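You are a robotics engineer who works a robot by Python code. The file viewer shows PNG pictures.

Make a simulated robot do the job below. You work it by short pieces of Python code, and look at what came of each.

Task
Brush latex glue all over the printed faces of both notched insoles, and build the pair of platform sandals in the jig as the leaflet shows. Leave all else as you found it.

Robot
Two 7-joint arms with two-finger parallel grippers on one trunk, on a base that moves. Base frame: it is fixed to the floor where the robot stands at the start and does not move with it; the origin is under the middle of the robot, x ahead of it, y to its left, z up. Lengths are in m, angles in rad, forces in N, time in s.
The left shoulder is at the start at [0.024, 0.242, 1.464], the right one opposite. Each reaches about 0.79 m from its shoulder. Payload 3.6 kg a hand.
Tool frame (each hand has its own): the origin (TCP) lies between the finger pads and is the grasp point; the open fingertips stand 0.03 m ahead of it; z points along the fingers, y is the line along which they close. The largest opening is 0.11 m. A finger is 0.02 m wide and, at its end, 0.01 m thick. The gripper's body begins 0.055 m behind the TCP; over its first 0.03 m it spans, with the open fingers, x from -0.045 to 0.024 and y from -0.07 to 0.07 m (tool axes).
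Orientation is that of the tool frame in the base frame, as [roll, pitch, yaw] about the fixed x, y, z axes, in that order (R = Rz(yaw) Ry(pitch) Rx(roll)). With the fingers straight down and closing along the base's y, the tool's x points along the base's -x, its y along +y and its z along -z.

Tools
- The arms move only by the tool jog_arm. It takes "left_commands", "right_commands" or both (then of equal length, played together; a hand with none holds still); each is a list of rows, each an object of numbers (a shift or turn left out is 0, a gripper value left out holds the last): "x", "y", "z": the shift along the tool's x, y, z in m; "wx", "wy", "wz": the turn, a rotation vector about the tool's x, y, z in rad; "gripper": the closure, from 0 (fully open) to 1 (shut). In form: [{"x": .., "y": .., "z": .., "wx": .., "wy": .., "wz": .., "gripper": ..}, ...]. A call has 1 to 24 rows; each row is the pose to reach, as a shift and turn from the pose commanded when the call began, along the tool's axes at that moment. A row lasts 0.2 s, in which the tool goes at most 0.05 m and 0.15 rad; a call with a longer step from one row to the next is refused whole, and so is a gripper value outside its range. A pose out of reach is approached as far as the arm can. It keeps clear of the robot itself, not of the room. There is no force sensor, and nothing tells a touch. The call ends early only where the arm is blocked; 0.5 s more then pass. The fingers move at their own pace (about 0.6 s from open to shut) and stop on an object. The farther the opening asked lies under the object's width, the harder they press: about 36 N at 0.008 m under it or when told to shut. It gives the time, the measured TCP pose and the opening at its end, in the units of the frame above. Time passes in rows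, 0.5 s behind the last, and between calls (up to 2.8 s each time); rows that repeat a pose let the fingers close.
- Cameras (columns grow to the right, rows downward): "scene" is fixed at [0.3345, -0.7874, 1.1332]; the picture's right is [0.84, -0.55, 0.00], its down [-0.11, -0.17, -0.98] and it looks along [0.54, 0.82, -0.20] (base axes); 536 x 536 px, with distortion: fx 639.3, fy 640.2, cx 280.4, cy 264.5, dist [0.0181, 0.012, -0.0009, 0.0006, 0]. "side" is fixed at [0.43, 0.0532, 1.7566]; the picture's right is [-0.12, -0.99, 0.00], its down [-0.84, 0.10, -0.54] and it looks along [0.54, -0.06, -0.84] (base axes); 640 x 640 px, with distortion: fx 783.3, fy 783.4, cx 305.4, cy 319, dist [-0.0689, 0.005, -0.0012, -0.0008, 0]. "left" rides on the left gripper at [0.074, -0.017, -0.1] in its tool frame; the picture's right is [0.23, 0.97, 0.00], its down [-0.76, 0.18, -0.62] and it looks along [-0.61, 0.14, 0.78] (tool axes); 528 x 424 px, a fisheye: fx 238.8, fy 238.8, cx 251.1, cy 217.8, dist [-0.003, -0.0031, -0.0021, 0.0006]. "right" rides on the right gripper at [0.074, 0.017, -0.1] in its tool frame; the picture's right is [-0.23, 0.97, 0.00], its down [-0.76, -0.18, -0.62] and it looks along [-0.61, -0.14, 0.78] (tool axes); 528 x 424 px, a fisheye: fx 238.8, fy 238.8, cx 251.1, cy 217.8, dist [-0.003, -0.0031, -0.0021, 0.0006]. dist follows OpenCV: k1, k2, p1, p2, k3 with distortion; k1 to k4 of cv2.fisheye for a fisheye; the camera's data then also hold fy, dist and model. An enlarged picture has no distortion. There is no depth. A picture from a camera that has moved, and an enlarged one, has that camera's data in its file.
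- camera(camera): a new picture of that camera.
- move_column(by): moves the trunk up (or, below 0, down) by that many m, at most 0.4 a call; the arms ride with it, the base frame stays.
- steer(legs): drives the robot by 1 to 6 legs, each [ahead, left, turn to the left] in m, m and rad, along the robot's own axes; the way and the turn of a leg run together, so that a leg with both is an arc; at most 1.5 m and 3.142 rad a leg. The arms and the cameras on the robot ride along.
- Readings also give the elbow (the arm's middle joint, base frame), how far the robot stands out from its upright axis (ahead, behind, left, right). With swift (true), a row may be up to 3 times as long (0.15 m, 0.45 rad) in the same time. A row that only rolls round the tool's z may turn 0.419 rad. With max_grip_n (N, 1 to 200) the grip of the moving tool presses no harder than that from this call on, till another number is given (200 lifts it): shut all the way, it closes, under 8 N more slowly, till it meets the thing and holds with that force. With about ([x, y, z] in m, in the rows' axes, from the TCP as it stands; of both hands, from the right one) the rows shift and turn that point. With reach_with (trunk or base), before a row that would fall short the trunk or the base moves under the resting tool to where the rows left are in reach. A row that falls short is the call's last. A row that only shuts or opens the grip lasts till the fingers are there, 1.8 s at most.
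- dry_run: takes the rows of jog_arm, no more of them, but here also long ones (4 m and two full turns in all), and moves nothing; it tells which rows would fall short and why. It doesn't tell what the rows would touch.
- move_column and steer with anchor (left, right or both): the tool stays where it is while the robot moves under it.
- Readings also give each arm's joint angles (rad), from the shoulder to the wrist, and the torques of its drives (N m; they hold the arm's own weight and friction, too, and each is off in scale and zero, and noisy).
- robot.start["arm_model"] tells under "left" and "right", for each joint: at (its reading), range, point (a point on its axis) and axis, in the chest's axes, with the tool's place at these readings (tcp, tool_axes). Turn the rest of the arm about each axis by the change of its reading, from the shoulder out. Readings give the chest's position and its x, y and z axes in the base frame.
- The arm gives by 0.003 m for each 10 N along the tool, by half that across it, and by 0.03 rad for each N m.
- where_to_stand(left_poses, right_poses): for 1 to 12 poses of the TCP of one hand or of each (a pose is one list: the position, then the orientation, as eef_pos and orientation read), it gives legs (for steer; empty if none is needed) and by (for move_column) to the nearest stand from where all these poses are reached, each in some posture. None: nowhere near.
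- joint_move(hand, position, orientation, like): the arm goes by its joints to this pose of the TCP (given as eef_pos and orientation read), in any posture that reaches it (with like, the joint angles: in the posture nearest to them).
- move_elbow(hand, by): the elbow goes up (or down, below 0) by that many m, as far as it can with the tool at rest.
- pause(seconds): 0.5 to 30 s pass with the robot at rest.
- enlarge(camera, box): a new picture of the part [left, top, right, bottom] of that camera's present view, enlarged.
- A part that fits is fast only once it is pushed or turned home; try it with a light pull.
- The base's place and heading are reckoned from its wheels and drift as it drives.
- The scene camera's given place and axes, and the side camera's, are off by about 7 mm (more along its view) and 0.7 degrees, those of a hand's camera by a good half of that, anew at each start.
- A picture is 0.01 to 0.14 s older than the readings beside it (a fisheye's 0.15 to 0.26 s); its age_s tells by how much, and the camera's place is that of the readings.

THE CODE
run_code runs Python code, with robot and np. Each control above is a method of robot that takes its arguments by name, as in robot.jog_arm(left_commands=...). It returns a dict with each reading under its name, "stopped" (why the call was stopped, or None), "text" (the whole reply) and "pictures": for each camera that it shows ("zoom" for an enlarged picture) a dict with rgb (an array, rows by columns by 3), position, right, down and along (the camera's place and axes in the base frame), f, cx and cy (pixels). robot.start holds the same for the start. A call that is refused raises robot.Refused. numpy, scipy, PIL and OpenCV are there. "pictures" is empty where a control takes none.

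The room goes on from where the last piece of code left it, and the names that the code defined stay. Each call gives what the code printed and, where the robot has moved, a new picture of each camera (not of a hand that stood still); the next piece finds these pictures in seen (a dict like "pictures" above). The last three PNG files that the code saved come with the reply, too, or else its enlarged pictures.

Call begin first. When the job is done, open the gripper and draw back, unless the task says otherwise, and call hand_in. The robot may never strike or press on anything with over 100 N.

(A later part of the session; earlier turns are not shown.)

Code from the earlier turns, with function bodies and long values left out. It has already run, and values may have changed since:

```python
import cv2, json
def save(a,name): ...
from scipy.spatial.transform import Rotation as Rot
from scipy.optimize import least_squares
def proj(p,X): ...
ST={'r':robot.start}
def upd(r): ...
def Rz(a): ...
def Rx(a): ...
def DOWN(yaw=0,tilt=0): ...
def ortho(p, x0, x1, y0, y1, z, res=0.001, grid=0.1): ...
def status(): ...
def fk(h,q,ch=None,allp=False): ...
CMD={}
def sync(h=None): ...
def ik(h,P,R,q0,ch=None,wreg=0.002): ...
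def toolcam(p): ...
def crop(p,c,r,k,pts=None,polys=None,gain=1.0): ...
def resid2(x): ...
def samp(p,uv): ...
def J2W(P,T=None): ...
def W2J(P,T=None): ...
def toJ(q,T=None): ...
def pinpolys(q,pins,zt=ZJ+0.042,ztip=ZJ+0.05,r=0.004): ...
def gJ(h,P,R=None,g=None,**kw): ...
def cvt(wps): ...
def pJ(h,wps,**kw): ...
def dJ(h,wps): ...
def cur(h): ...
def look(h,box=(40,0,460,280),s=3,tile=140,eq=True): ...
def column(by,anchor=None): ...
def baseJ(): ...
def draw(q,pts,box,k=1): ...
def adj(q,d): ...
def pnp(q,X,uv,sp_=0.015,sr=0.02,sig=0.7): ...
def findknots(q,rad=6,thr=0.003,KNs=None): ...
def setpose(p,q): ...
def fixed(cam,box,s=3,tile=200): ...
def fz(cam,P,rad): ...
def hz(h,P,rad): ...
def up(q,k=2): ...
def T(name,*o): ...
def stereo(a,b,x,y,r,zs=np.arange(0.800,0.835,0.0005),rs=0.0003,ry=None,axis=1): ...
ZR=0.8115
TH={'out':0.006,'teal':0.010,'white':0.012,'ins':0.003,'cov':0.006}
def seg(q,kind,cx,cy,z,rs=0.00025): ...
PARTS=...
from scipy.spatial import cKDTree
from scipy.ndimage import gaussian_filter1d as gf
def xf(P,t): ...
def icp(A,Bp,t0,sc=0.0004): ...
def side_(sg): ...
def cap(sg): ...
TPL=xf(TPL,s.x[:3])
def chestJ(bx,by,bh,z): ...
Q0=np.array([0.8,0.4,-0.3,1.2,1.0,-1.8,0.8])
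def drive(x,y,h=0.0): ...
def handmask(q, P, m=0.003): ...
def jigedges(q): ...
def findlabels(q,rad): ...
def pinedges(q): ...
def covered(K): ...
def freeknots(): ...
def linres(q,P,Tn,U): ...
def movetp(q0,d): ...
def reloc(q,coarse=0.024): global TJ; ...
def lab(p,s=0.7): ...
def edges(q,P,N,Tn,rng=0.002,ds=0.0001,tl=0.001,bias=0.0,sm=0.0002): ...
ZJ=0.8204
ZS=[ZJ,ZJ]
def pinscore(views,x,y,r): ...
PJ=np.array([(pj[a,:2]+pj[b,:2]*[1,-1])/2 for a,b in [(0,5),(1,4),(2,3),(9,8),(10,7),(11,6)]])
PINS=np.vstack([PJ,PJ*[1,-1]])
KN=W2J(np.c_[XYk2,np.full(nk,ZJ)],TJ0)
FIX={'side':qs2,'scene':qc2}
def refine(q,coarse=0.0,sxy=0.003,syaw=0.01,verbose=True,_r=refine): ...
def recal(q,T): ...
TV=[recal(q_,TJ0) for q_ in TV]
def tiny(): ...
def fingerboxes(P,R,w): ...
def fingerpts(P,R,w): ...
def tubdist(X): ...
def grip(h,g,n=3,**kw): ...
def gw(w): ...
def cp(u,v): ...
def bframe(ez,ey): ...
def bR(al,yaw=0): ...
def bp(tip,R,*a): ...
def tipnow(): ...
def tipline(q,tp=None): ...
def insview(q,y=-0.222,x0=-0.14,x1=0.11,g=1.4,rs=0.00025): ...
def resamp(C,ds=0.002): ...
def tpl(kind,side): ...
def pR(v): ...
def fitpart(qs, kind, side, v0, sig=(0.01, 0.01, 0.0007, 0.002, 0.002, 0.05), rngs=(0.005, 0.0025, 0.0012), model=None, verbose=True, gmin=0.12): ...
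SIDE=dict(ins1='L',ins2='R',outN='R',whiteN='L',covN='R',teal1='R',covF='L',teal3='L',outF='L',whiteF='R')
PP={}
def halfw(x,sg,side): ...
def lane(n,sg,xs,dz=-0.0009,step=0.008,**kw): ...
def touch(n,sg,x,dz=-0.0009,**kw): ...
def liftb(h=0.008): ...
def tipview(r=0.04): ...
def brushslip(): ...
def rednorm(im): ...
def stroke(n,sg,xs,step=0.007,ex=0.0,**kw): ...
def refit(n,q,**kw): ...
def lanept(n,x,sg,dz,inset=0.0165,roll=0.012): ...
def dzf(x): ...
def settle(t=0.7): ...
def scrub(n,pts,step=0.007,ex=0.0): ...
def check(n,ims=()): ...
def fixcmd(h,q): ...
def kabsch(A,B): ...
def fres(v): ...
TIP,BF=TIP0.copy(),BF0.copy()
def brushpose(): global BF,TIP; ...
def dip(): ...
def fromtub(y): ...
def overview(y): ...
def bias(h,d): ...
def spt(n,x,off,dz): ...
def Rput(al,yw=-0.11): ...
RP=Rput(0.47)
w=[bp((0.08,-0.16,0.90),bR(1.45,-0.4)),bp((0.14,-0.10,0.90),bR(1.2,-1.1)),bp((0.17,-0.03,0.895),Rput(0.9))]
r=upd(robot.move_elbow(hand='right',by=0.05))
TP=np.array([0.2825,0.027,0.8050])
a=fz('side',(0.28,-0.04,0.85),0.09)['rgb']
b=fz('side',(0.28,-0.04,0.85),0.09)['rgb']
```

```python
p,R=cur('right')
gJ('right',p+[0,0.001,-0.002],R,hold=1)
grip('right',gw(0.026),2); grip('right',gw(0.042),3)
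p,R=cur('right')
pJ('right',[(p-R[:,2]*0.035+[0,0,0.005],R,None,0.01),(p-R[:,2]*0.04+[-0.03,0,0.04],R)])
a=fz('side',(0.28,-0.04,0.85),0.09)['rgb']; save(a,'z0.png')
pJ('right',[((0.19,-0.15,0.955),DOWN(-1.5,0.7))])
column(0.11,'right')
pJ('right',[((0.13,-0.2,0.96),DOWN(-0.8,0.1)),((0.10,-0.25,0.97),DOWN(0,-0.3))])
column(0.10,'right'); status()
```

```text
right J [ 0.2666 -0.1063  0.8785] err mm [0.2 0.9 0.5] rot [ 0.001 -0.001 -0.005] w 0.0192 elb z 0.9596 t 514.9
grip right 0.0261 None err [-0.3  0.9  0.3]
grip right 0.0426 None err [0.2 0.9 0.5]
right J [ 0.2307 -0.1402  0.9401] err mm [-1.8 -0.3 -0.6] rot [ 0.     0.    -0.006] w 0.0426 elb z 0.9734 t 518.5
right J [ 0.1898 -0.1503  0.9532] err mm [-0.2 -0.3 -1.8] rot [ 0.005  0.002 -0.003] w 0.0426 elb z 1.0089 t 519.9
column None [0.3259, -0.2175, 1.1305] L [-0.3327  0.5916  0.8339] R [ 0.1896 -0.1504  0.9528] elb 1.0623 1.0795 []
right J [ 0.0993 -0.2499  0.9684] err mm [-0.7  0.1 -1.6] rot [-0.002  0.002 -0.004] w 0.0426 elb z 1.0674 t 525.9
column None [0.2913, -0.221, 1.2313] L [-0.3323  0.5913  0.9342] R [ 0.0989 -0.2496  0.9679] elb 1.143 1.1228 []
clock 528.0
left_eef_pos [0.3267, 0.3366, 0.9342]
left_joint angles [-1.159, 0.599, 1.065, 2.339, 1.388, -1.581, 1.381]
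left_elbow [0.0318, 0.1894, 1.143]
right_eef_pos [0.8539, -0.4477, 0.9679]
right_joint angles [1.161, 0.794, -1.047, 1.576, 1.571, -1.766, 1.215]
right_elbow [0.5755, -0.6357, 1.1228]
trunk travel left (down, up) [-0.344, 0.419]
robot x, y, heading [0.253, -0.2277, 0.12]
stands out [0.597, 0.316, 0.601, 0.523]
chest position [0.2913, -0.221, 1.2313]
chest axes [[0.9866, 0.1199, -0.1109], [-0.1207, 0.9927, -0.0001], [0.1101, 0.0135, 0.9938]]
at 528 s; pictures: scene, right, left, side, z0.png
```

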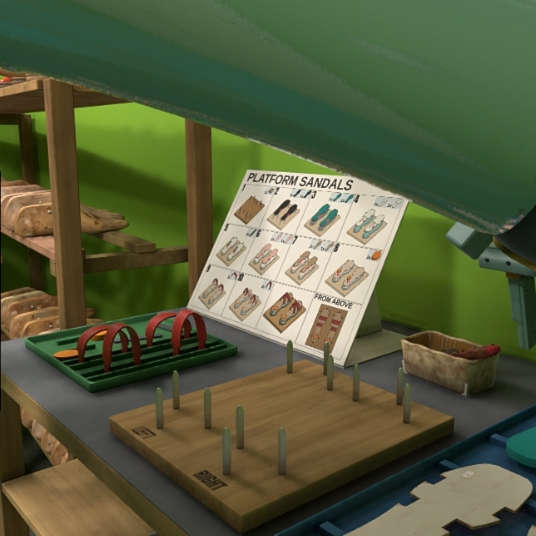

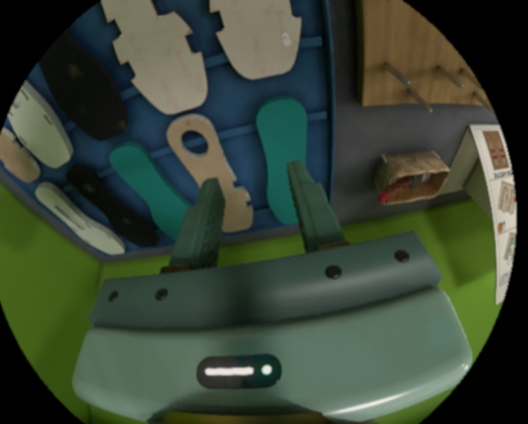

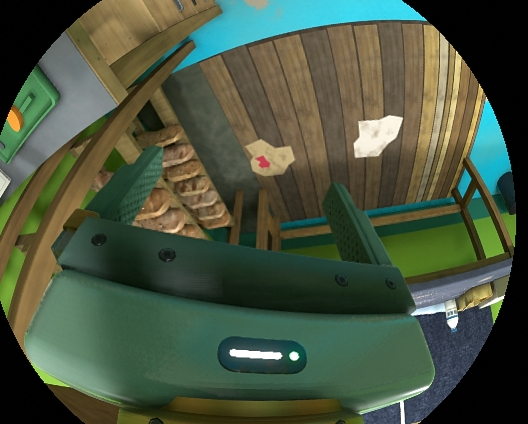

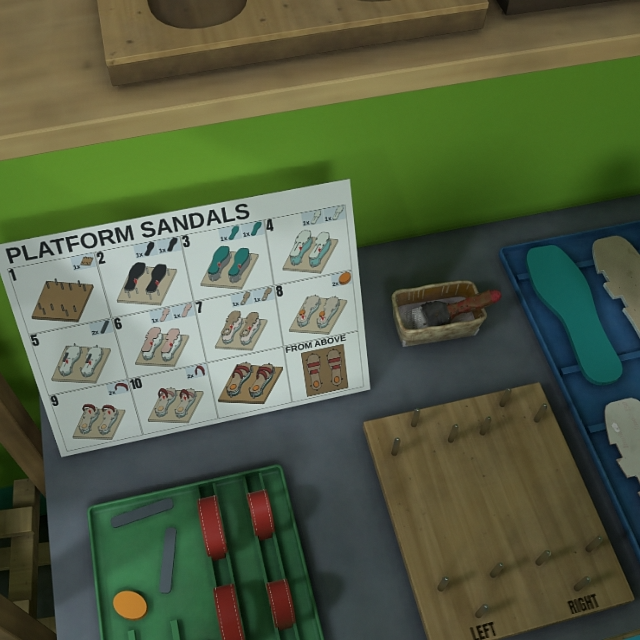

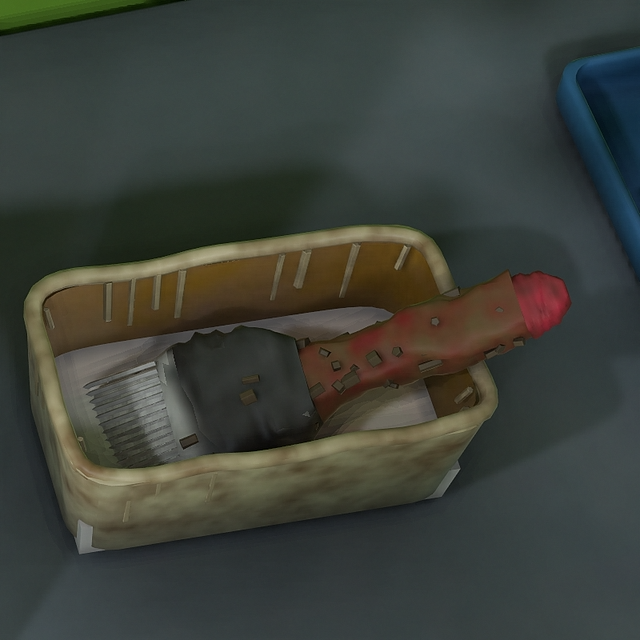

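```python
OCC=[]   # (centre v6, side, thickness) of things that may hide jig marks
def inprism(q,P,v,side,th,grow=0.003):
    c,R=pR(v); o=(q['position']-c)@R; X=(np.asarray(P)-c)@R; P0,N0,_=tpl('out',side); poly=((P0+N0*grow)[:,:2]*1000).astype(np.float32); hid=np.zeros(len(X),bool)
    for z in(0,-th/2,-th):
        t=(z-o[2])/(X[:,2]-o[2]); H=(o+(X-o)*t[:,None])[:,:2]*1000
        hid|=(t<1)&(t>0)&np.array([cv2.pointPolygonTest(poly,(float(a),float(b)),False)>0 for a,b in H])
    return hid
_hm=handmask
def handmask(q,P,m=0.003):
    hid=_hm(q,P,m)
    for v,side,th in q.get('occ',[]): hid|=inprism(q,P,v,side,th)
    return hid
_fk=findknots
def findknots(q,rad=6,thr=0.003,KNs=None):
    KNs=KN if KNs is None else KNs
    if 'tp' in q: KNs=KNs[~handmask(q,KNs)]
    return _fk(q,rad,thr,KNs)
SLOT={'L':np.array([0,0.0616]),'R':np.array([0,-0.0616])}
def stackocc(): return [([*SLOT[s],ZS[i],0,0,0],s,ZS[i]-ZJ) for i,s in enumerate('LR') if ZS[i]>ZJ+0.001]
def grasp_pose(v,side,kind,tilt,below=0.0042,xl=-0.026):
    sg=1 if side=='L' else -1; R=DOWN(v[5]+0.10*sg,tilt); th=TH[kind]
    c=np.r_[xf([[xl,0.0031*sg]],[v[0],v[1],v[5]])[0],ZR+th/2]
    zlow=ZR-below; ztip=zlow+0.0095*abs(np.sin(tilt)); tipc=c+R[:,2]*((c[2]-ztip)/-R[2,2])
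    return tipc-R[:,2]*0.03,R
def inhand(v,tp):
    c,R=pR(v); return tp[1].T@(c-tp[0]),tp[1].T@R
def v6(c,R):
    yaw=np.arctan2(R[1,0],R[0,0]); rv=Rot.from_matrix(R@Rz(-yaw)).as_rotvec(); return np.r_[c,rv[:2],yaw+rv[2]]
def toolfor(H,c,Rp): R=Rp@H[1].T; return np.array(c)-R@H[0],R
for n,tl in(('outN',-0.15),('outF',-0.35),('whiteF',-0.35),('covN',-0.15),('teal3',-0.35)):
    P,R=grasp_pose(PP[n],SIDE[n],PARTS[n][0],tl); H=inhand(PP[n],(P,R)); P2,R2=toolfor(H,[*SLOT[SIDE[n]],0.83],np.eye(3))
    for by in(0.04,-0.05,-0.15):
        o=[]
        for z in(1.23,1.15):
            o.append([tuple(np.round([x[0][1],x[0][3],x[1]*1000],2).tolist()) for x in(ik('right',PP_,RR,Q0,chestJ(-0.472,by,0,z),0.0002) for PP_,RR in((P,R),(P2,R2)))])
        print(n,by,o)
```

```text
outN 0.04 [[(0.73, 1.65, 0.0), (0.17, 1.77, 0.0)], [(0.96, 1.89, 0.0), (0.44, 2.0, 0.01)]]
outN -0.05 [[(0.82, 1.82, 0.01), (0.09, 1.58, 0.0)], [(1.03, 2.06, 0.0), (0.22, 1.81, 0.0)]]
outN -0.15 [[(0.51, 1.9, 0.0), (-0.14, 1.25, 0.0)], [(0.74, 2.15, 0.01), (-0.07, 1.5, 0.01)]]
outF 0.04 [[(0.5, 0.19, 63.87), (-0.01, 1.64, 0.01)], [(0.54, 0.19, 26.24), (0.07, 1.86, 0.0)]]
outF -0.05 [[(0.4, 0.19, 30.45), (-0.17, 1.32, 0.01)], [(0.48, 0.56, 0.0), (-0.14, 1.56, 0.01)]]
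outF -0.15 [[(0.27, 0.19, 4.82), (-0.38, 0.99, 25.84)], [(0.4, 0.94, 0.0), (-0.38, 1.18, 15.73)]]
whiteF 0.04 [[(0.59, 0.19, 103.76), (0.16, 1.88, 0.0)], [(0.63, 0.19, 67.6), (0.18, 2.11, 0.0)]]
whiteF -0.05 [[(0.49, 0.19, 62.05), (0.04, 1.69, 0.01)], [(0.53, 0.19, 24.11), (0.11, 1.92, 0.01)]]
whiteF -0.15 [[(0.38, 0.19, 25.58), (-0.15, 1.37, 0.01)], [(0.48, 0.66, 0.0), (-0.07, 1.61, 0.01)]]
covN 0.04 [[(0.82, 0.87, 0.0), (0.19, 1.77, 0.0)], [(0.89, 1.19, 0.0), (0.43, 2.0, 0.01)]]
covN -0.05 [[(0.72, 1.33, 0.0), (0.1, 1.58, 0.01)], [(0.87, 1.58, 0.0), (0.21, 1.81, 0.0)]]
covN -0.15 [[(0.72, 1.64, 0.0), (-0.14, 1.25, 0.0)], [(0.96, 1.88, 0.0), (-0.08, 1.5, 0.01)]]
teal3 0.04 [[(0.39, 0.19, 27.16), (-0.03, 1.63, 0.0)], [(0.48, 0.63, 0.0), (0.07, 1.85, 0.01)]]
teal3 -0.05 [[(0.27, 0.19, 4.65), (-0.18, 1.31, 0.03)], [(0.4, 0.94, 0.0), (-0.11, 1.55, 0.0)]]
teal3 -0.15 [[(0.18, 0.52, 0.0), (-0.38, 0.99, 26.76)], [(0.26, 1.06, 0.0), (-0.38, 1.18, 16.22)]]
at 528 s; pictures: none, as the robot has not moved
```

```python
def nudge(h,q,g=0.35):
    p,R=CMD[h]; tp,tR=q['te']; CMD[h]=(p+g*(tp-p),Rot.from_rotvec(g*Rot.from_matrix(tR@R.T).as_rotvec()).as_matrix()@R)
def drive(x,y,h=0.0):
    b=baseJ(); d=Rz(b[2]).T@np.array([x-b[0],y-b[1],0]); dh=h-b[2]
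    if abs(dh)<0.015: dh=0
    r=upd(robot.steer(legs=[[float(d[0]),float(d[1]),float(dh)]])); settle(0.5); sync()
    print('drive',r['stopped'],baseJ(),[l for l in r['text'].split('\n') if not l.startswith(('left_','right_','chest','clock','trunk','robot x','stands'))]); return r
def look2(h,box=(40,0,460,280),occ=(),g=0.35,**kw):
    settle(0.6); q=look(h,box,**kw); q['occ']=list(occ)+stackocc(); 
    if g: nudge(h,q,g)
    return q
gJ('right',(0.0,-0.10,0.98),DOWN(0,-0.2),g=gw(0.078))
drive(-0.472,-0.045)
gJ('right',(-0.06,-0.06,0.97),DOWN(0,-0.2))
q=reloc(look2('right',g=0.6))
def hover(n,tilt,up_=0.06):
    k=PARTS[n][0]; P,R=grasp_pose(PP[n],SIDE[n],k,tilt); p,Rc_=cur('right'); zt=max(P[2]+up_,0.92)
    w=[((p[0],p[1],max(p[2],zt)),Rc_,gw(0.078)),((P[0],P[1],max(p[2],zt)),R),(P+[0,0,up_],R)]
    assert pJ('right',w)['ok']
    q=look2('right',(130,0,400,260),s=4,tile=135); q['occ']=[]; v=refit(n,q)
    P,R=grasp_pose(v,SIDE[n],k,tilt); c,Rp=pR(v); P0,_,_=tpl('out',SIDE[n])
    save(crop(q,(1050,520),520,0.85,polys=[proj(q,c+P0@Rp.T)]+[proj(q,f) for f in fingerboxes(P,R,0.075)],gain=1.5),'z0.png')
    return q,P,R
q,P,R=hover('outN',-0.15)
```

```text
right J [-0.0011 -0.1015  0.9783] err mm [-1.1 -1.5 -1.7] rot [-0.002 -0.002 -0.003] w 0.0784 elb z 1.1282 t 529.5
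drive None [-0.4718 -0.0414  0.0039] []
right J [-0.059  -0.0597  0.9717] err mm [1.  0.3 1.7] rot [-0.002  0.001 -0.002] w 0.0784 elb z 1.1303 t 532.8
refine mm/mrad [ 0.  -1.  -0.8 -0.8 -2.2  0.6] pts 14 edges 118 inl 0.87 sd [0.22 0.24 0.2  0.9  0.9  0.44]
TJ [ 0.7263 -0.2115  0.1181] -> [ 0.726  -0.2105  0.1175]
base [-0.4716 -0.0426  0.0045]
right J [-0.0432 -0.4188  0.8991] err mm [ 0.4 -0.1  0.7] rot [-0.002 -0.001  0.002] w 0.0784 elb z 1.1473 t 536.3
fit out R mm [ -14.4 -416.   817.9] mrad [0.4 0.3 7.7] grow -0.42 n 274 inl 0.58
at 537 s; pictures: scene, right, left, side, z0.png
```

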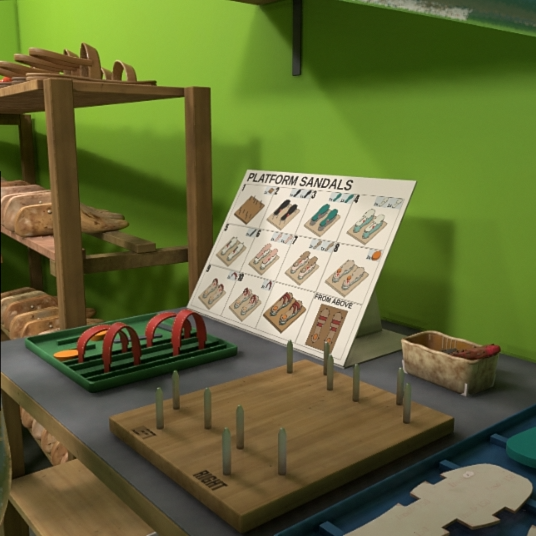

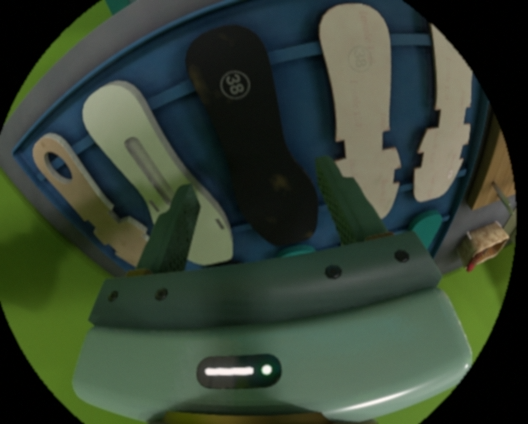

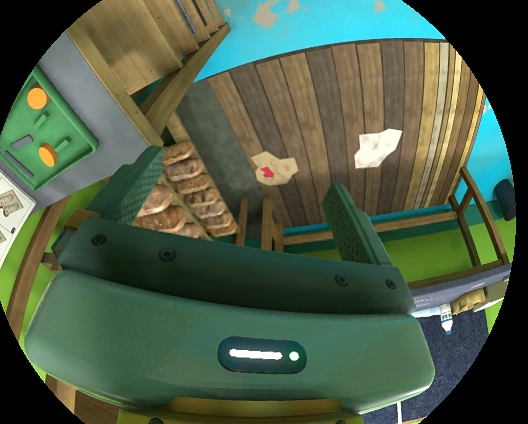

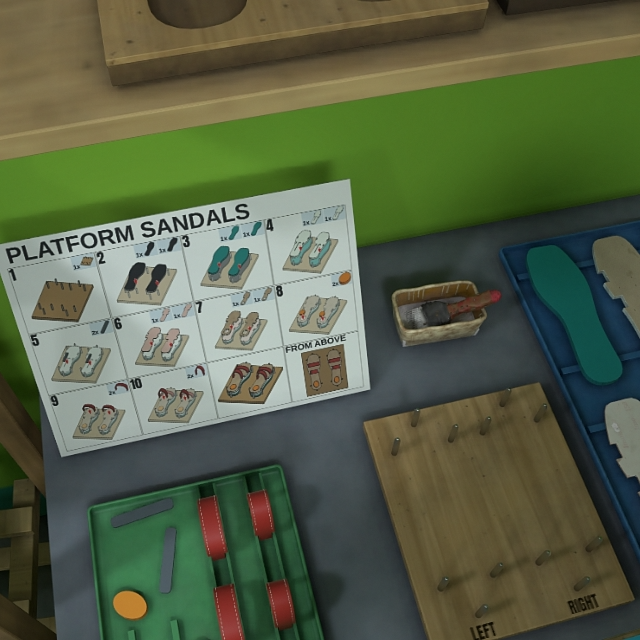

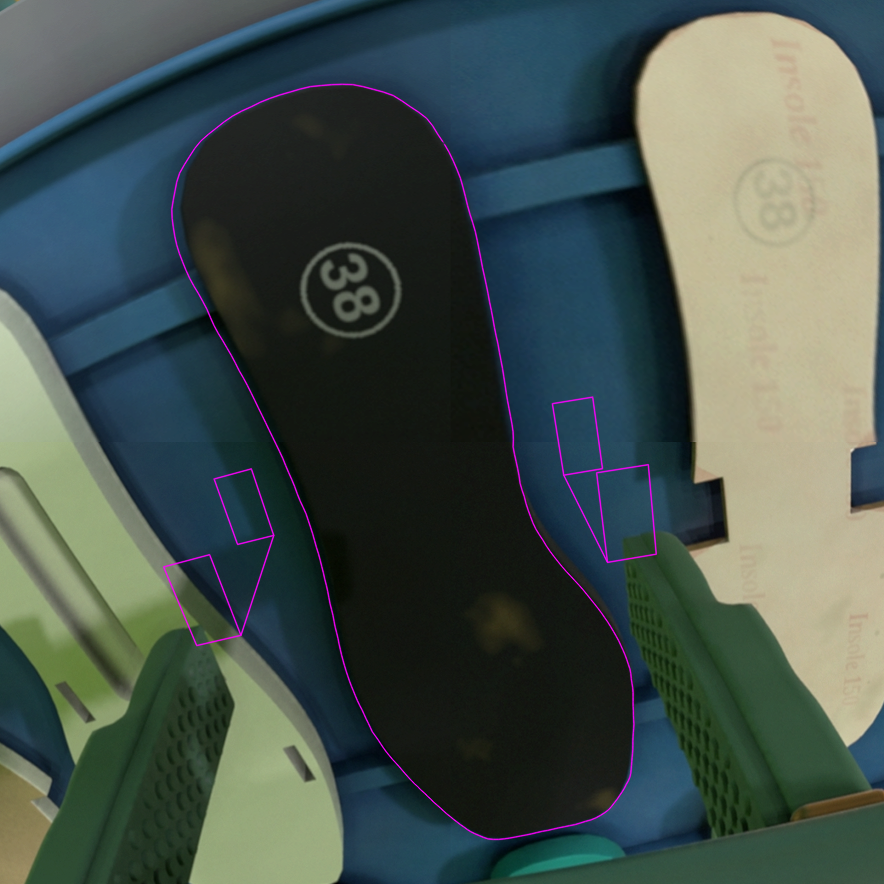

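```python
TPL_old=TPL.copy()
sets=[(q,'outN',2.0),(TV[1],'whiteN',1),(TV[1],'outN',1),(TV[2],'teal3',1),(TV[3],'teal1',1),(TV[2],'outF',1)]
for it in range(2):
    Pl,Nl,Tl=resamp(TPL,0.001); acc=np.zeros(len(Pl)); ws=np.zeros(len(Pl))+1e-3
    for qq,n,w in sets:
        k=PARTS[n][0]; v=fitpart(qq,k,SIDE[n],np.r_[PP[n][:2],ZR+TH[k],0,0,PP[n][5]],sig=(.01,.01,.0004,.001,.001,.05),verbose=it==1); c,Rp=pR(v); f=np.array([1,1 if SIDE[n]=='L' else -1,1])
        z=np.zeros((len(Pl),1)); P0,N0,T0=[np.hstack([a,z])*f for a in(Pl,Nl,Tl)]
        Pw=c+P0@Rp.T; N=N0@Rp.T; facing=((qq['position']-Pw)*N).sum(1)>0; Pw=Pw-np.outer(facing*TH[k],Rp[:,2])
        s_,g=edges(qq,Pw,N,T0@Rp.T,0.0022); wt=(g>0.15)*np.where(facing,0.3,1)*w; acc+=wt*s_; ws+=wt
    off=gf(acc,2.5,mode='wrap')/gf(ws,2.5,mode='wrap'); TPL=Pl+Nl*off[:,None]; print(off.mean(),off.std())
Pd,_,_=resamp(TPL,0.0005); pl_=PJ-[0,0.0616]
s=least_squares(lambda v:cKDTree(xf(Pd,v[:3])).query(pl_)[0]-0.004-v[3],[0,0,0,0.001],x_scale=[.001,.001,.01,.001]); print(s.x,s.fun)
TPL=xf(TPL,s.x[:3]); print(TPL.min(0),TPL.max(0))
def wid(x): m=abs(TPL[:,0]-x)<0.0008; return TPL[m,1].max(),TPL[m,1].min()
for x in(-0.046,-0.036,-0.026,-0.016,-0.006): print(x,np.round(wid(x),4))
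v=refit('outN',q); P,R=grasp_pose(v,'R','out',-0.15)
def take(n,P,R,lift=0.065):
    k=PARTS[n][0]
    assert pJ('right',[(P+[0,0,0.02],R,gw(0.072),0.02),(P,R,None,0.007)],hold=1)['ok']
    grip('right',gw(0.058),2); grip('right',1.0,3)
    assert pJ('right',[(P+[0,0,0.006],R,None,0.003),(P+[0,0,lift],R,None,0.02)])['ok']
    H=inhand(PP[n],(P,R)); return measure(n,H)
def measure(n,H,jig=False,sig=(.004,.004,.0012,.01,.015,.06),rngs=(0.005,0.0025,0.0012)):
    k=PARTS[n][0]; q=look2('right',(40,0,460,280) if jig else (130,0,400,260),s=3 if jig else 4,tile=140,g=0.3); q['occ']=[]
    v0=v6(q['tp'][0]+q['tp'][1]@H[0],q['tp'][1]@H[1]); v=fitpart(q,k,SIDE[n],v0,sig=sig,rngs=rngs); H2=inhand(v,q['tp'])
    print(' in-hand change mm',np.round(q['tp'][1]@(H2[0]-H[0])*1000,1),'mrad',np.round((v-v0)[3:]*1000,1),'w',q['w'])
    c,Rp=pR(v); P0,_,_=tpl('out',SIDE[n]); s_=q['s']
    save(crop(q,(262*s_,135*s_),135*s_,3.2/s_,polys=[proj(q,c+P0@Rp.T)],gain=1.5),'z0.png')
    q['occ']=[(v,SIDE[n],TH[k])]+stackocc()
    return H2,q
H,q=take('outN',P,R)
```

```text
-0.0004450012194205213 0.0004938906050295298
fit out R mm [ -14.6 -415.6  817.9] mrad [-0.2 -0.6  7.6] grow -0.02 n 269 inl 0.7
fit white L mm [ -14.4 -513.7  823.4] mrad [ 0.4 -0.5 -6.5] grow 0.07 n 266 inl 0.89
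fit out R mm [ -13.7 -415.6  817.4] mrad [0.  0.6 6.8] grow 0.22 n 248 inl 0.75
fit teal L mm [ 241.9 -415.8  821.4] mrad [ 0.4 -0.6 -4.1] grow -0.22 n 263 inl 0.83
fit teal R mm [ 241.8 -218.2  822. ] mrad [-0.5 -1.4  6.6] grow -0.24 n 243 inl 0.77
fit out L mm [ 242.3 -513.5  818.6] mrad [ 0.3 -1.3 -3.6] grow -0.01 n 257 inl 0.91
-3.0089616121007135e-05 0.0001529024287956291
[ 0.     -0.0001 -0.006   0.0008] [ 0.0001 -0.0001  0.0001 -0.0001 -0.     -0.0001]
[-0.1193 -0.0394] [0.1199 0.0398]
-0.046 [ 0.0274 -0.024 ]
-0.036 [ 0.028 -0.023]
-0.026 [ 0.0289 -0.022 ]
-0.016 [ 0.0304 -0.0218]
-0.006 [ 0.0316 -0.0227]
fit out R mm [ -14.6 -415.7  817.6] mrad [-0.  -2.4  1.8] grow 0.04 n 268 inl 0.76
right J [-0.043  -0.4191  0.8378] err mm [ 1.3 -0.6 -0.6] rot [-0.001  0.     0.001] w 0.0723 elb z 1.1247 t 538.5
grip right 0.0583 None err [ 1.  -1.  -0.7]
grip right 0.0502 None err [ 1.4 -1.  -0.5]
right J [-0.0439 -0.4197  0.903 ] err mm [ 0.3 -1.3 -0.4] rot [0.002 0.002 0.002] w 0.0502 elb z 1.1504 t 541.9
fit out R mm [ -13.1 -417.9  881.5] mrad [ -3.8   6.  -16.7] grow 0.25 n 116 inl 0.8
 in-hand change mm [ 0.9 -1.1 -1.1] mrad [ -4.7   5.9 -19. ] w 0.0502
at 542 s; pictures: scene, right, side, z0.png
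```

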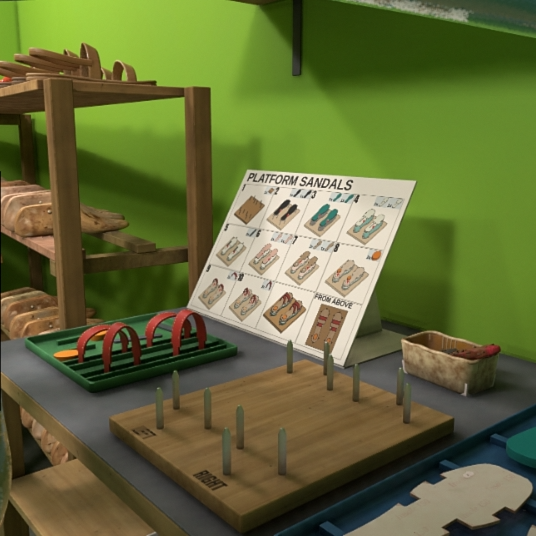

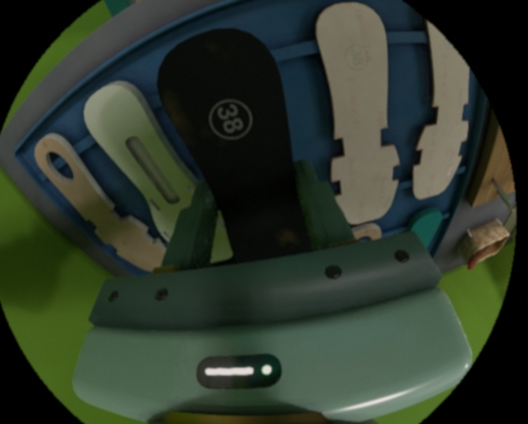

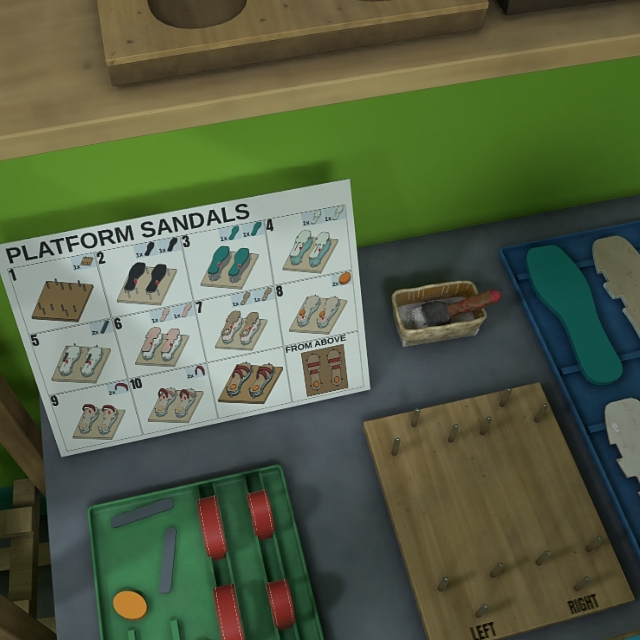

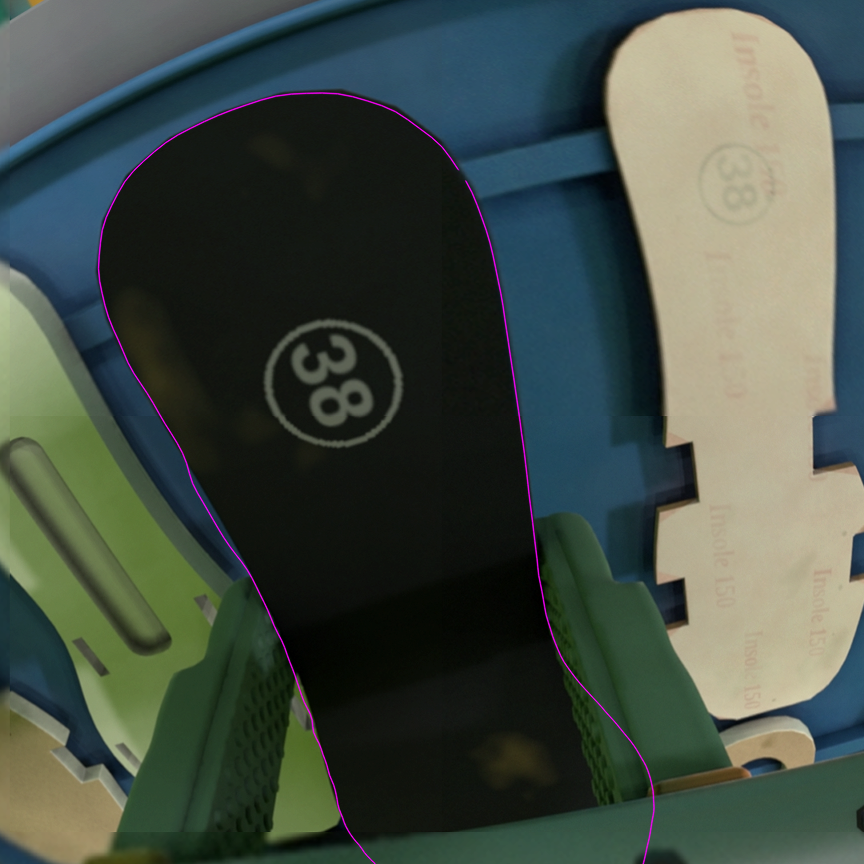

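```python
ZTIP=ZJ+0.045
def carry(n,H,clear=0.008):
    k=PARTS[n][0]; s=SIDE[n]; p,R=cur('right'); zc=ZTIP+0.02+TH[k]
    P1,R1=toolfor(H,[*SLOT[s],zc],np.eye(3)); P2,R2=toolfor(H,[*SLOT[s],ZTIP+clear+TH[k]],np.eye(3))
    w=[((p[0],p[1],P1[2]),R)]
    if p[0]>0.1: w+=[((P1[0]+0.03,-0.30,P1[2]),R1)]
    w+=[(P1,R1),(P2,R2,None,0.01)]
    return pJ('right',w,step=0.03)['ok']
def armmask(q):
    # rough capsules for both arms, so that the fixed cameras ignore hidden edge points
    caps=[]
    for h in('left','right'):
        p,R,pts=fk(h,ST['r'][h+'_joint angles'],allp=True); pts=[W2J(x) for x in pts]; pj_,Rj=cur(h)
        caps+=[(pts[1],pts[3],0.065),(pts[3],pts[5],0.055),(pts[5],pj_-Rj[:,2]*0.10,0.055),(pj_+Rj@[0.074,0,-0.1],pj_+Rj@[0.03,0,-0.15],0.028)]
    return caps
_hm2=handmask
def handmask(q,P,m=0.003):
    P=np.asarray(P); hid=_hm2(q,P,m)
    for a,b,r in q.get('caps',[]):
        for t in np.linspace(0,1,12):
            c=a+(b-a)*t; d=P-q['position']; L=np.linalg.norm(d,axis=1); u=d/L[:,None]; s=u@(c-q['position'])
            hid|=(s>0)&(s<L)&(np.linalg.norm(q['position']+u*s[:,None]-c,axis=1)<r)
    return hid
def fixview(cam,P,rad,h='right',tp=None):
    q=FIX[cam]; u=(proj(q,[P])[0]+.5)/q['s']-.5; r=rad/np.linalg.norm(np.array(P)-q['position'])*q['f']/q['s']
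    z=fixed(cam,[u[0]-r,u[1]-r,u[0]+r,u[1]+r],s=3,tile=215); z['tp']=tp or cur(h); z['w']=ST['r'][h+'_gripper_width']; z['caps']=armmask(z); z['occ']=[]; return z
def atjig(n,H,sig=(.004,.004,.0015,.008,.012,.04),rngs=(0.004,0.002,0.0012)):
    k=PARTS[n][0]; s=SIDE[n]
    q=look2('right',g=0); v0=v6(q['tp'][0]+q['tp'][1]@H[0],q['tp'][1]@H[1]); q['occ']=[(v0,s,TH[k])]+stackocc()
    q=refine(q,sxy=0.0015,syaw=0.003); q['occ']=[]; v0=v6(q['tp'][0]+q['tp'][1]@H[0],q['tp'][1]@H[1])
    zs=fixview('side',v0[:3],0.14,tp=q['tp']); zc=fixview('scene',v0[:3],0.14,tp=q['tp'])
    v=fitpart([q,zs,zc],k,s,v0,sig=sig,rngs=rngs); c,Rp=pR(v); P0,_,_=tpl(k,s); ims=[]
    for z in(q,zs,zc):
        o=np.clip(ortho(z,-0.14,0.14,SLOT[s][1]-0.05,SLOT[s][1]+0.05,c[2],0.0003,0)*1.5,0,255).astype(np.uint8)
        for x,y,_ in (c+P0@Rp.T): cv2.circle(o,(int(round((SLOT[s][1]+0.05-y)/0.0003)),int(round((0.14-x)/0.0003))),1,(255,0,255),-1)
        for x,y in PINS: cv2.circle(o,(int(round((SLOT[s][1]+0.05-y)/0.0003)),int(round((0.14-x)/0.0003))),13,(255,255,0),1)
        ims.append(o)
    save(np.hstack(ims),'z0.png')
    print(' off slot mm',np.round((v[:2]-SLOT[s])*1000,1),'bottom',round(v[2]-TH[k],4))
    return inhand(v,cur('right')),v   # relative to the commanded pose
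carry('outN',H)
Hc,v=atjig('outN',H)
```

```text
right J [-0.0318 -0.0638  0.9013] err mm [-1.3  0.1  0.2] rot [ 0.002 -0.001 -0.002] w 0.0502 elb z 1.082 t 546.0
refine mm/mrad [-0.   0.  -0.1  1.5 -0.5  0.9] pts 8 edges 63 inl 0.96 sd [0.17 0.21 0.13 0.95 0.88 0.5 ]
fit out R mm [ -0.8 -60.7 881.5] mrad [20.1 -4.9 -4. ] grow 0.03 n 465 inl 0.94
 off slot mm [-0.8  0.9] bottom 0.8755
at 547 s; pictures: scene, right, side, z0.png
```

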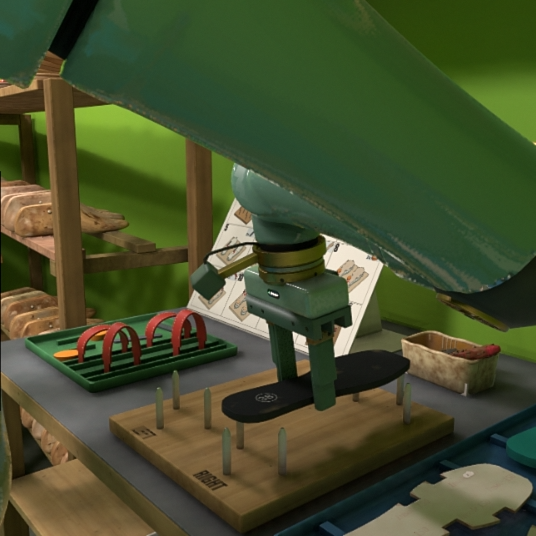

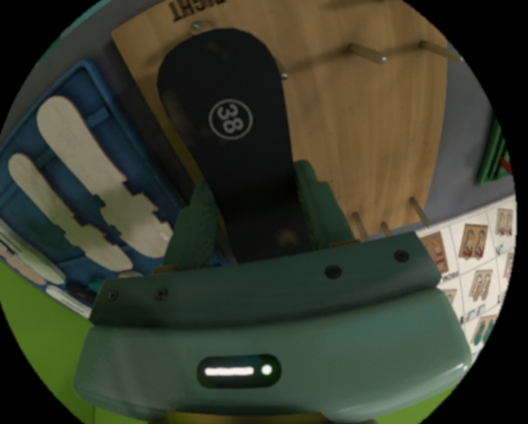

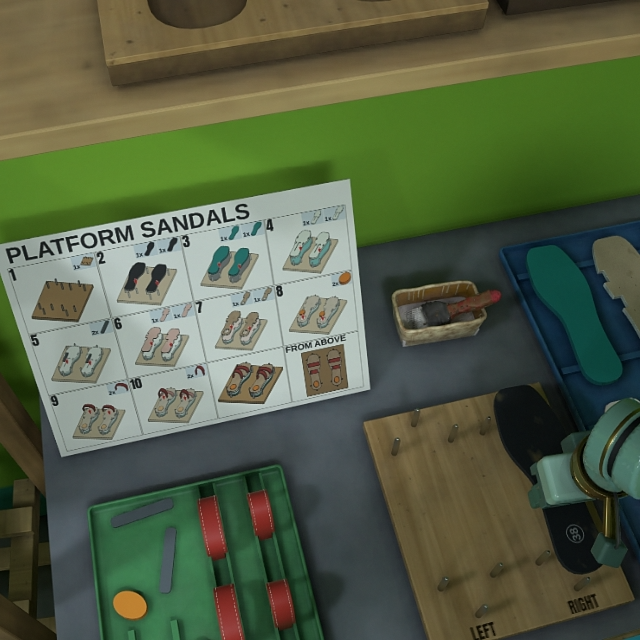

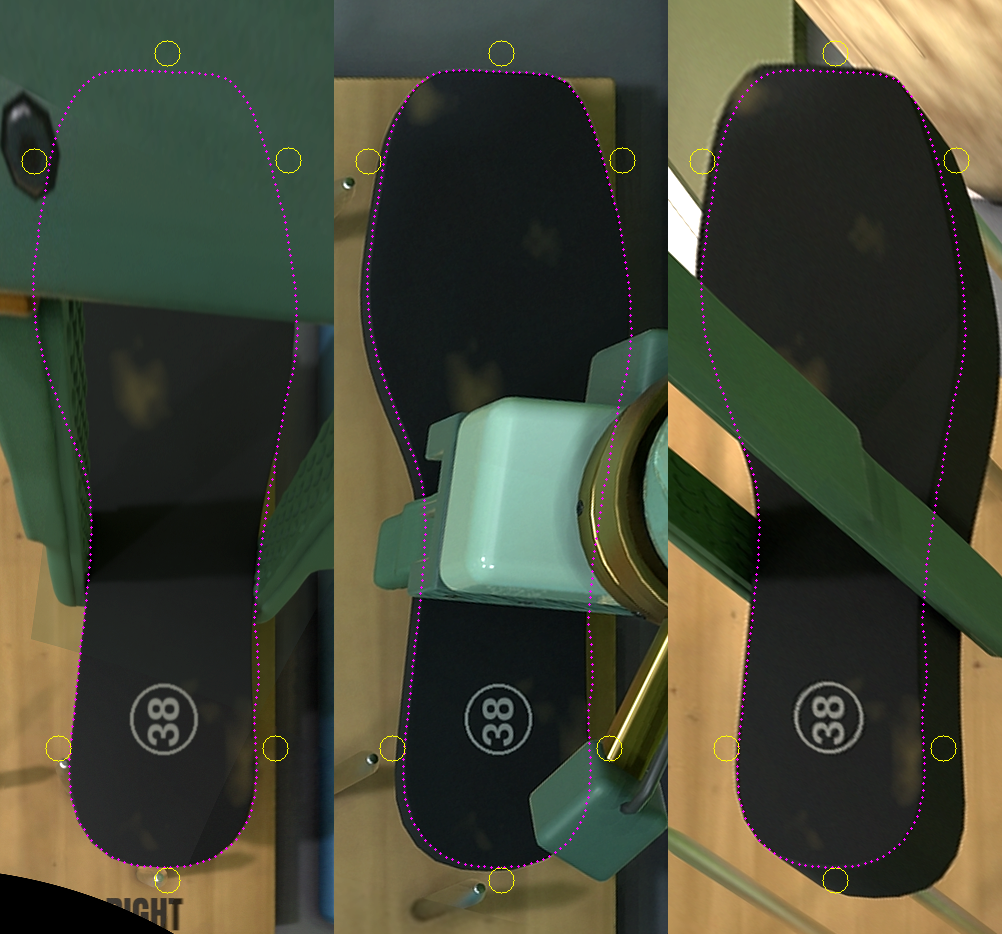

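```python
for th in(0.007,0.008,0.009):
    TH['out']=th; print(th); Hc_,v_=atjig('outN',H)
```

```text
0.007
refine mm/mrad [-0.   0.2 -0.   1.  -0.4  0.8] pts 8 edges 63 inl 0.96 sd [0.17 0.21 0.13 0.94 0.88 0.49]
fit out R mm [ -0.9 -60.5 881.9] mrad [ 8.7 -4.2 -4.5] grow -0.11 n 464 inl 0.95
 off slot mm [-0.9  1.1] bottom 0.8749
0.008
refine mm/mrad [ 0.   0.1 -0.   1.1 -0.5  0.8] pts 8 edges 63 inl 0.94 sd [0.17 0.21 0.13 0.96 0.88 0.5 ]
fit out R mm [ -1.  -60.4 882.3] mrad [-3.  -3.4 -4.8] grow -0.27 n 465 inl 0.95
 off slot mm [-1.   1.2] bottom 0.8743
0.009
refine mm/mrad [ 0.   0.2 -0.   1.  -0.4  0.9] pts 8 edges 63 inl 0.96 sd [0.17 0.21 0.13 0.95 0.87 0.49]
fit out R mm [ -1.1 -60.3 882.5] mrad [-7.2 -2.7 -4.8] grow -0.35 n 428 inl 0.94
 off slot mm [-1.1  1.3] bottom 0.8735
at 548 s; pictures: scene, side, z0.png
```

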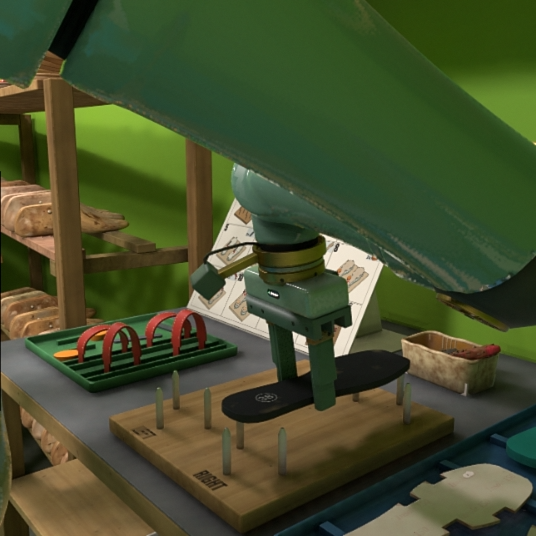

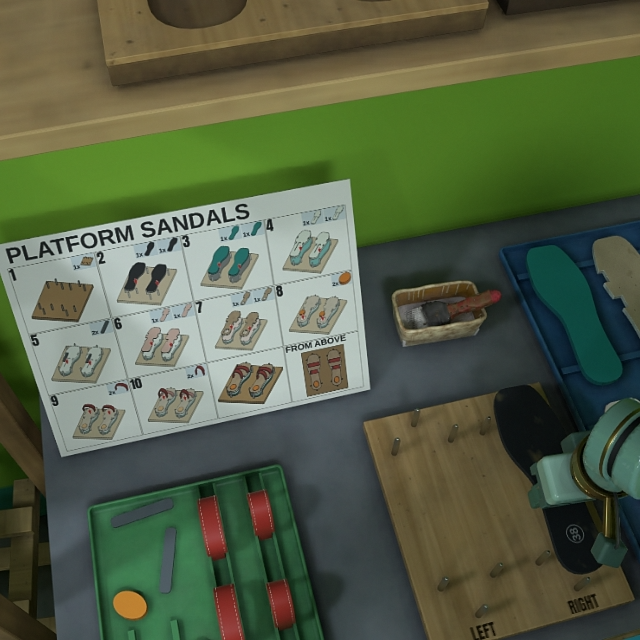

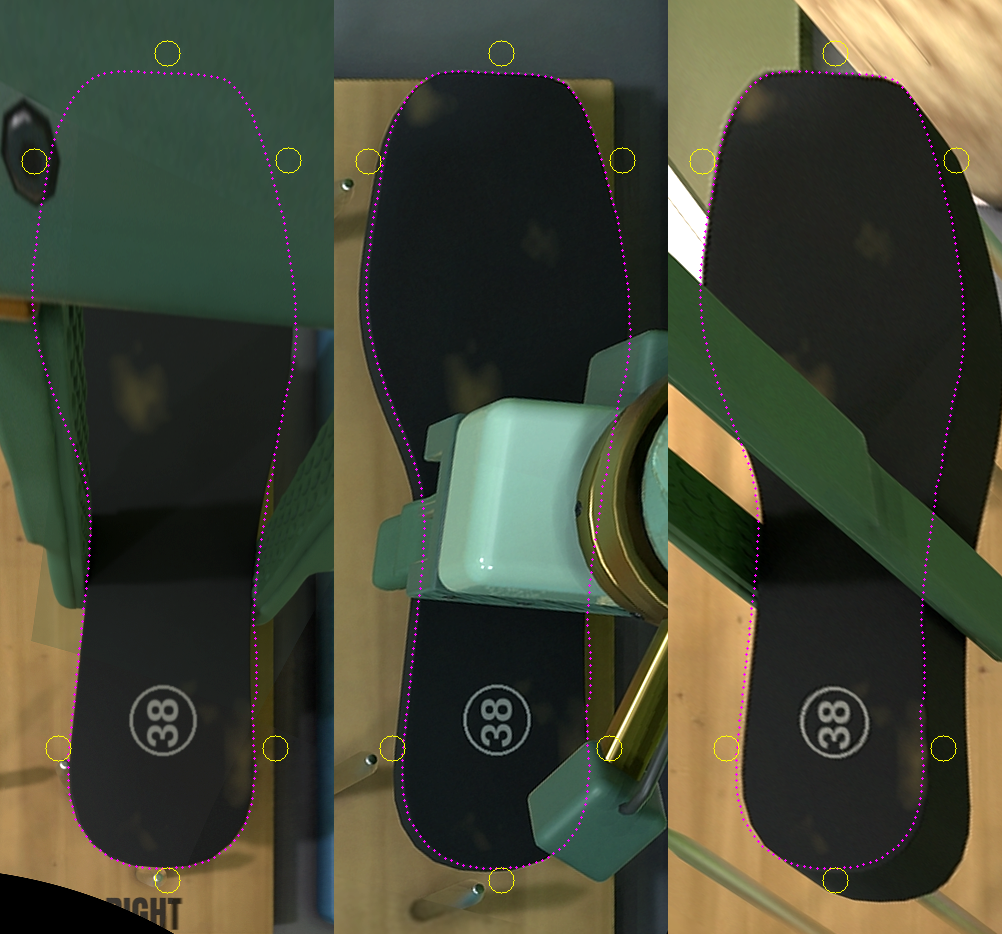

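```python
TH['out']=0.008
Hc,v=atjig('outN',H)
def lower(n,Hc,gap=0.0012,off=(0,0),yaw=0):
    k=PARTS[n][0]; s=SIDE[n]; i='LR'.index(s); xy=SLOT[s]+off; Rp=Rz(yaw)
    P,R=toolfor(Hc,[*xy,ZS[i]+TH[k]],Rp); low=fingerpts(P,R,0.052)[:,2].min(); dz=max(0,ZS[i]-low)+gap
    P1,_=toolfor(Hc,[*xy,ZTIP+0.003+TH[k]],Rp); P2,_=toolfor(Hc,[*xy,ZTIP-0.008+TH[k]],Rp)
    print('drop',round(dz,4))
    assert pJ('right',[(P1,R,None,0.004)],hold=2)['ok']
    w=[(P2,R,None,0.0025),(P+[0,0,dz],R,None,0.004)] if P2[2]>P[2]+dz else [(P+[0,0,dz],R,None,0.002)]
    return pJ('right',w,hold=2)
def release(n,up_=0.07):
    k=PARTS[n][0]; i='LR'.index(SIDE[n]); p,R=cur('right')
    grip('right',gw(0.056),2); grip('right',gw(0.068),2)
    pJ('right',[(p+[0,0,0.02],R,None,0.01),(p+[0,0,up_],R,None,0.03)])
    ZS[i]+=TH[k]
def verify(n):
    k=PARTS[n][0]; s=SIDE[n]; i='LR'.index(s)
    q=refine(look2('right'),sxy=0.0015,syaw=0.003); q['occ']=[]; v0=np.r_[SLOT[s],ZS[i],0,0,0]
    zs=fixview('side',v0[:3],0.14,tp=q['tp']); zc=fixview('scene',v0[:3],0.14,tp=q['tp'])
    v=fitpart([q,zs,zc],k,s,v0,sig=(.003,.003,.003,.02,.02,.02),rngs=(0.003,0.0015,0.001)); print(' top expected',round(ZS[i],4),'off',np.round((v[:3]-v0[:3])*1000,1))
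    save(up(fz('scene',(0,SLOT[s][1]*0.5,0.84),0.16),1.8)['rgb'],'z1.png'); save(np.clip(ortho(q,-0.15,0.15,-0.13,0.13,ZS[i],0.0004,0)*1.3,0,255),'z0.png'); return v
r=lower('outN',Hc); print(r['right_joint torques'])
save(up(fz('scene',(0,-0.06,0.84),0.14),1.8)['rgb'],'z0.png')
```

```text
refine mm/mrad [-0.   0.2 -0.   1.1 -0.5  0.9] pts 8 edges 63 inl 0.96 sd [0.17 0.21 0.13 0.94 0.87 0.49]
fit out R mm [ -1.1 -60.4 882.3] mrad [-2.9 -3.3 -4.9] grow -0.27 n 465 inl 0.94
 off slot mm [-1.1  1.2] bottom 0.8743
drop 0.0057
right J [-0.0314 -0.0646  0.8942] err mm [-2.   0.7 -1.1] rot [ 0.001 -0.002  0.002] w 0.0502 elb z 1.0742 t 549.8
right J [-0.0287 -0.065   0.8528] err mm [ 0.8  0.3 -0.2] rot [ 0.    -0.006  0.001] w 0.0502 elb z 1.055 t 552.9
[14.97, -1.86, 6.98, 2.28, -0.16, -0.03, 0.04]
at 553 s; pictures: scene, right, side, z0.png
```

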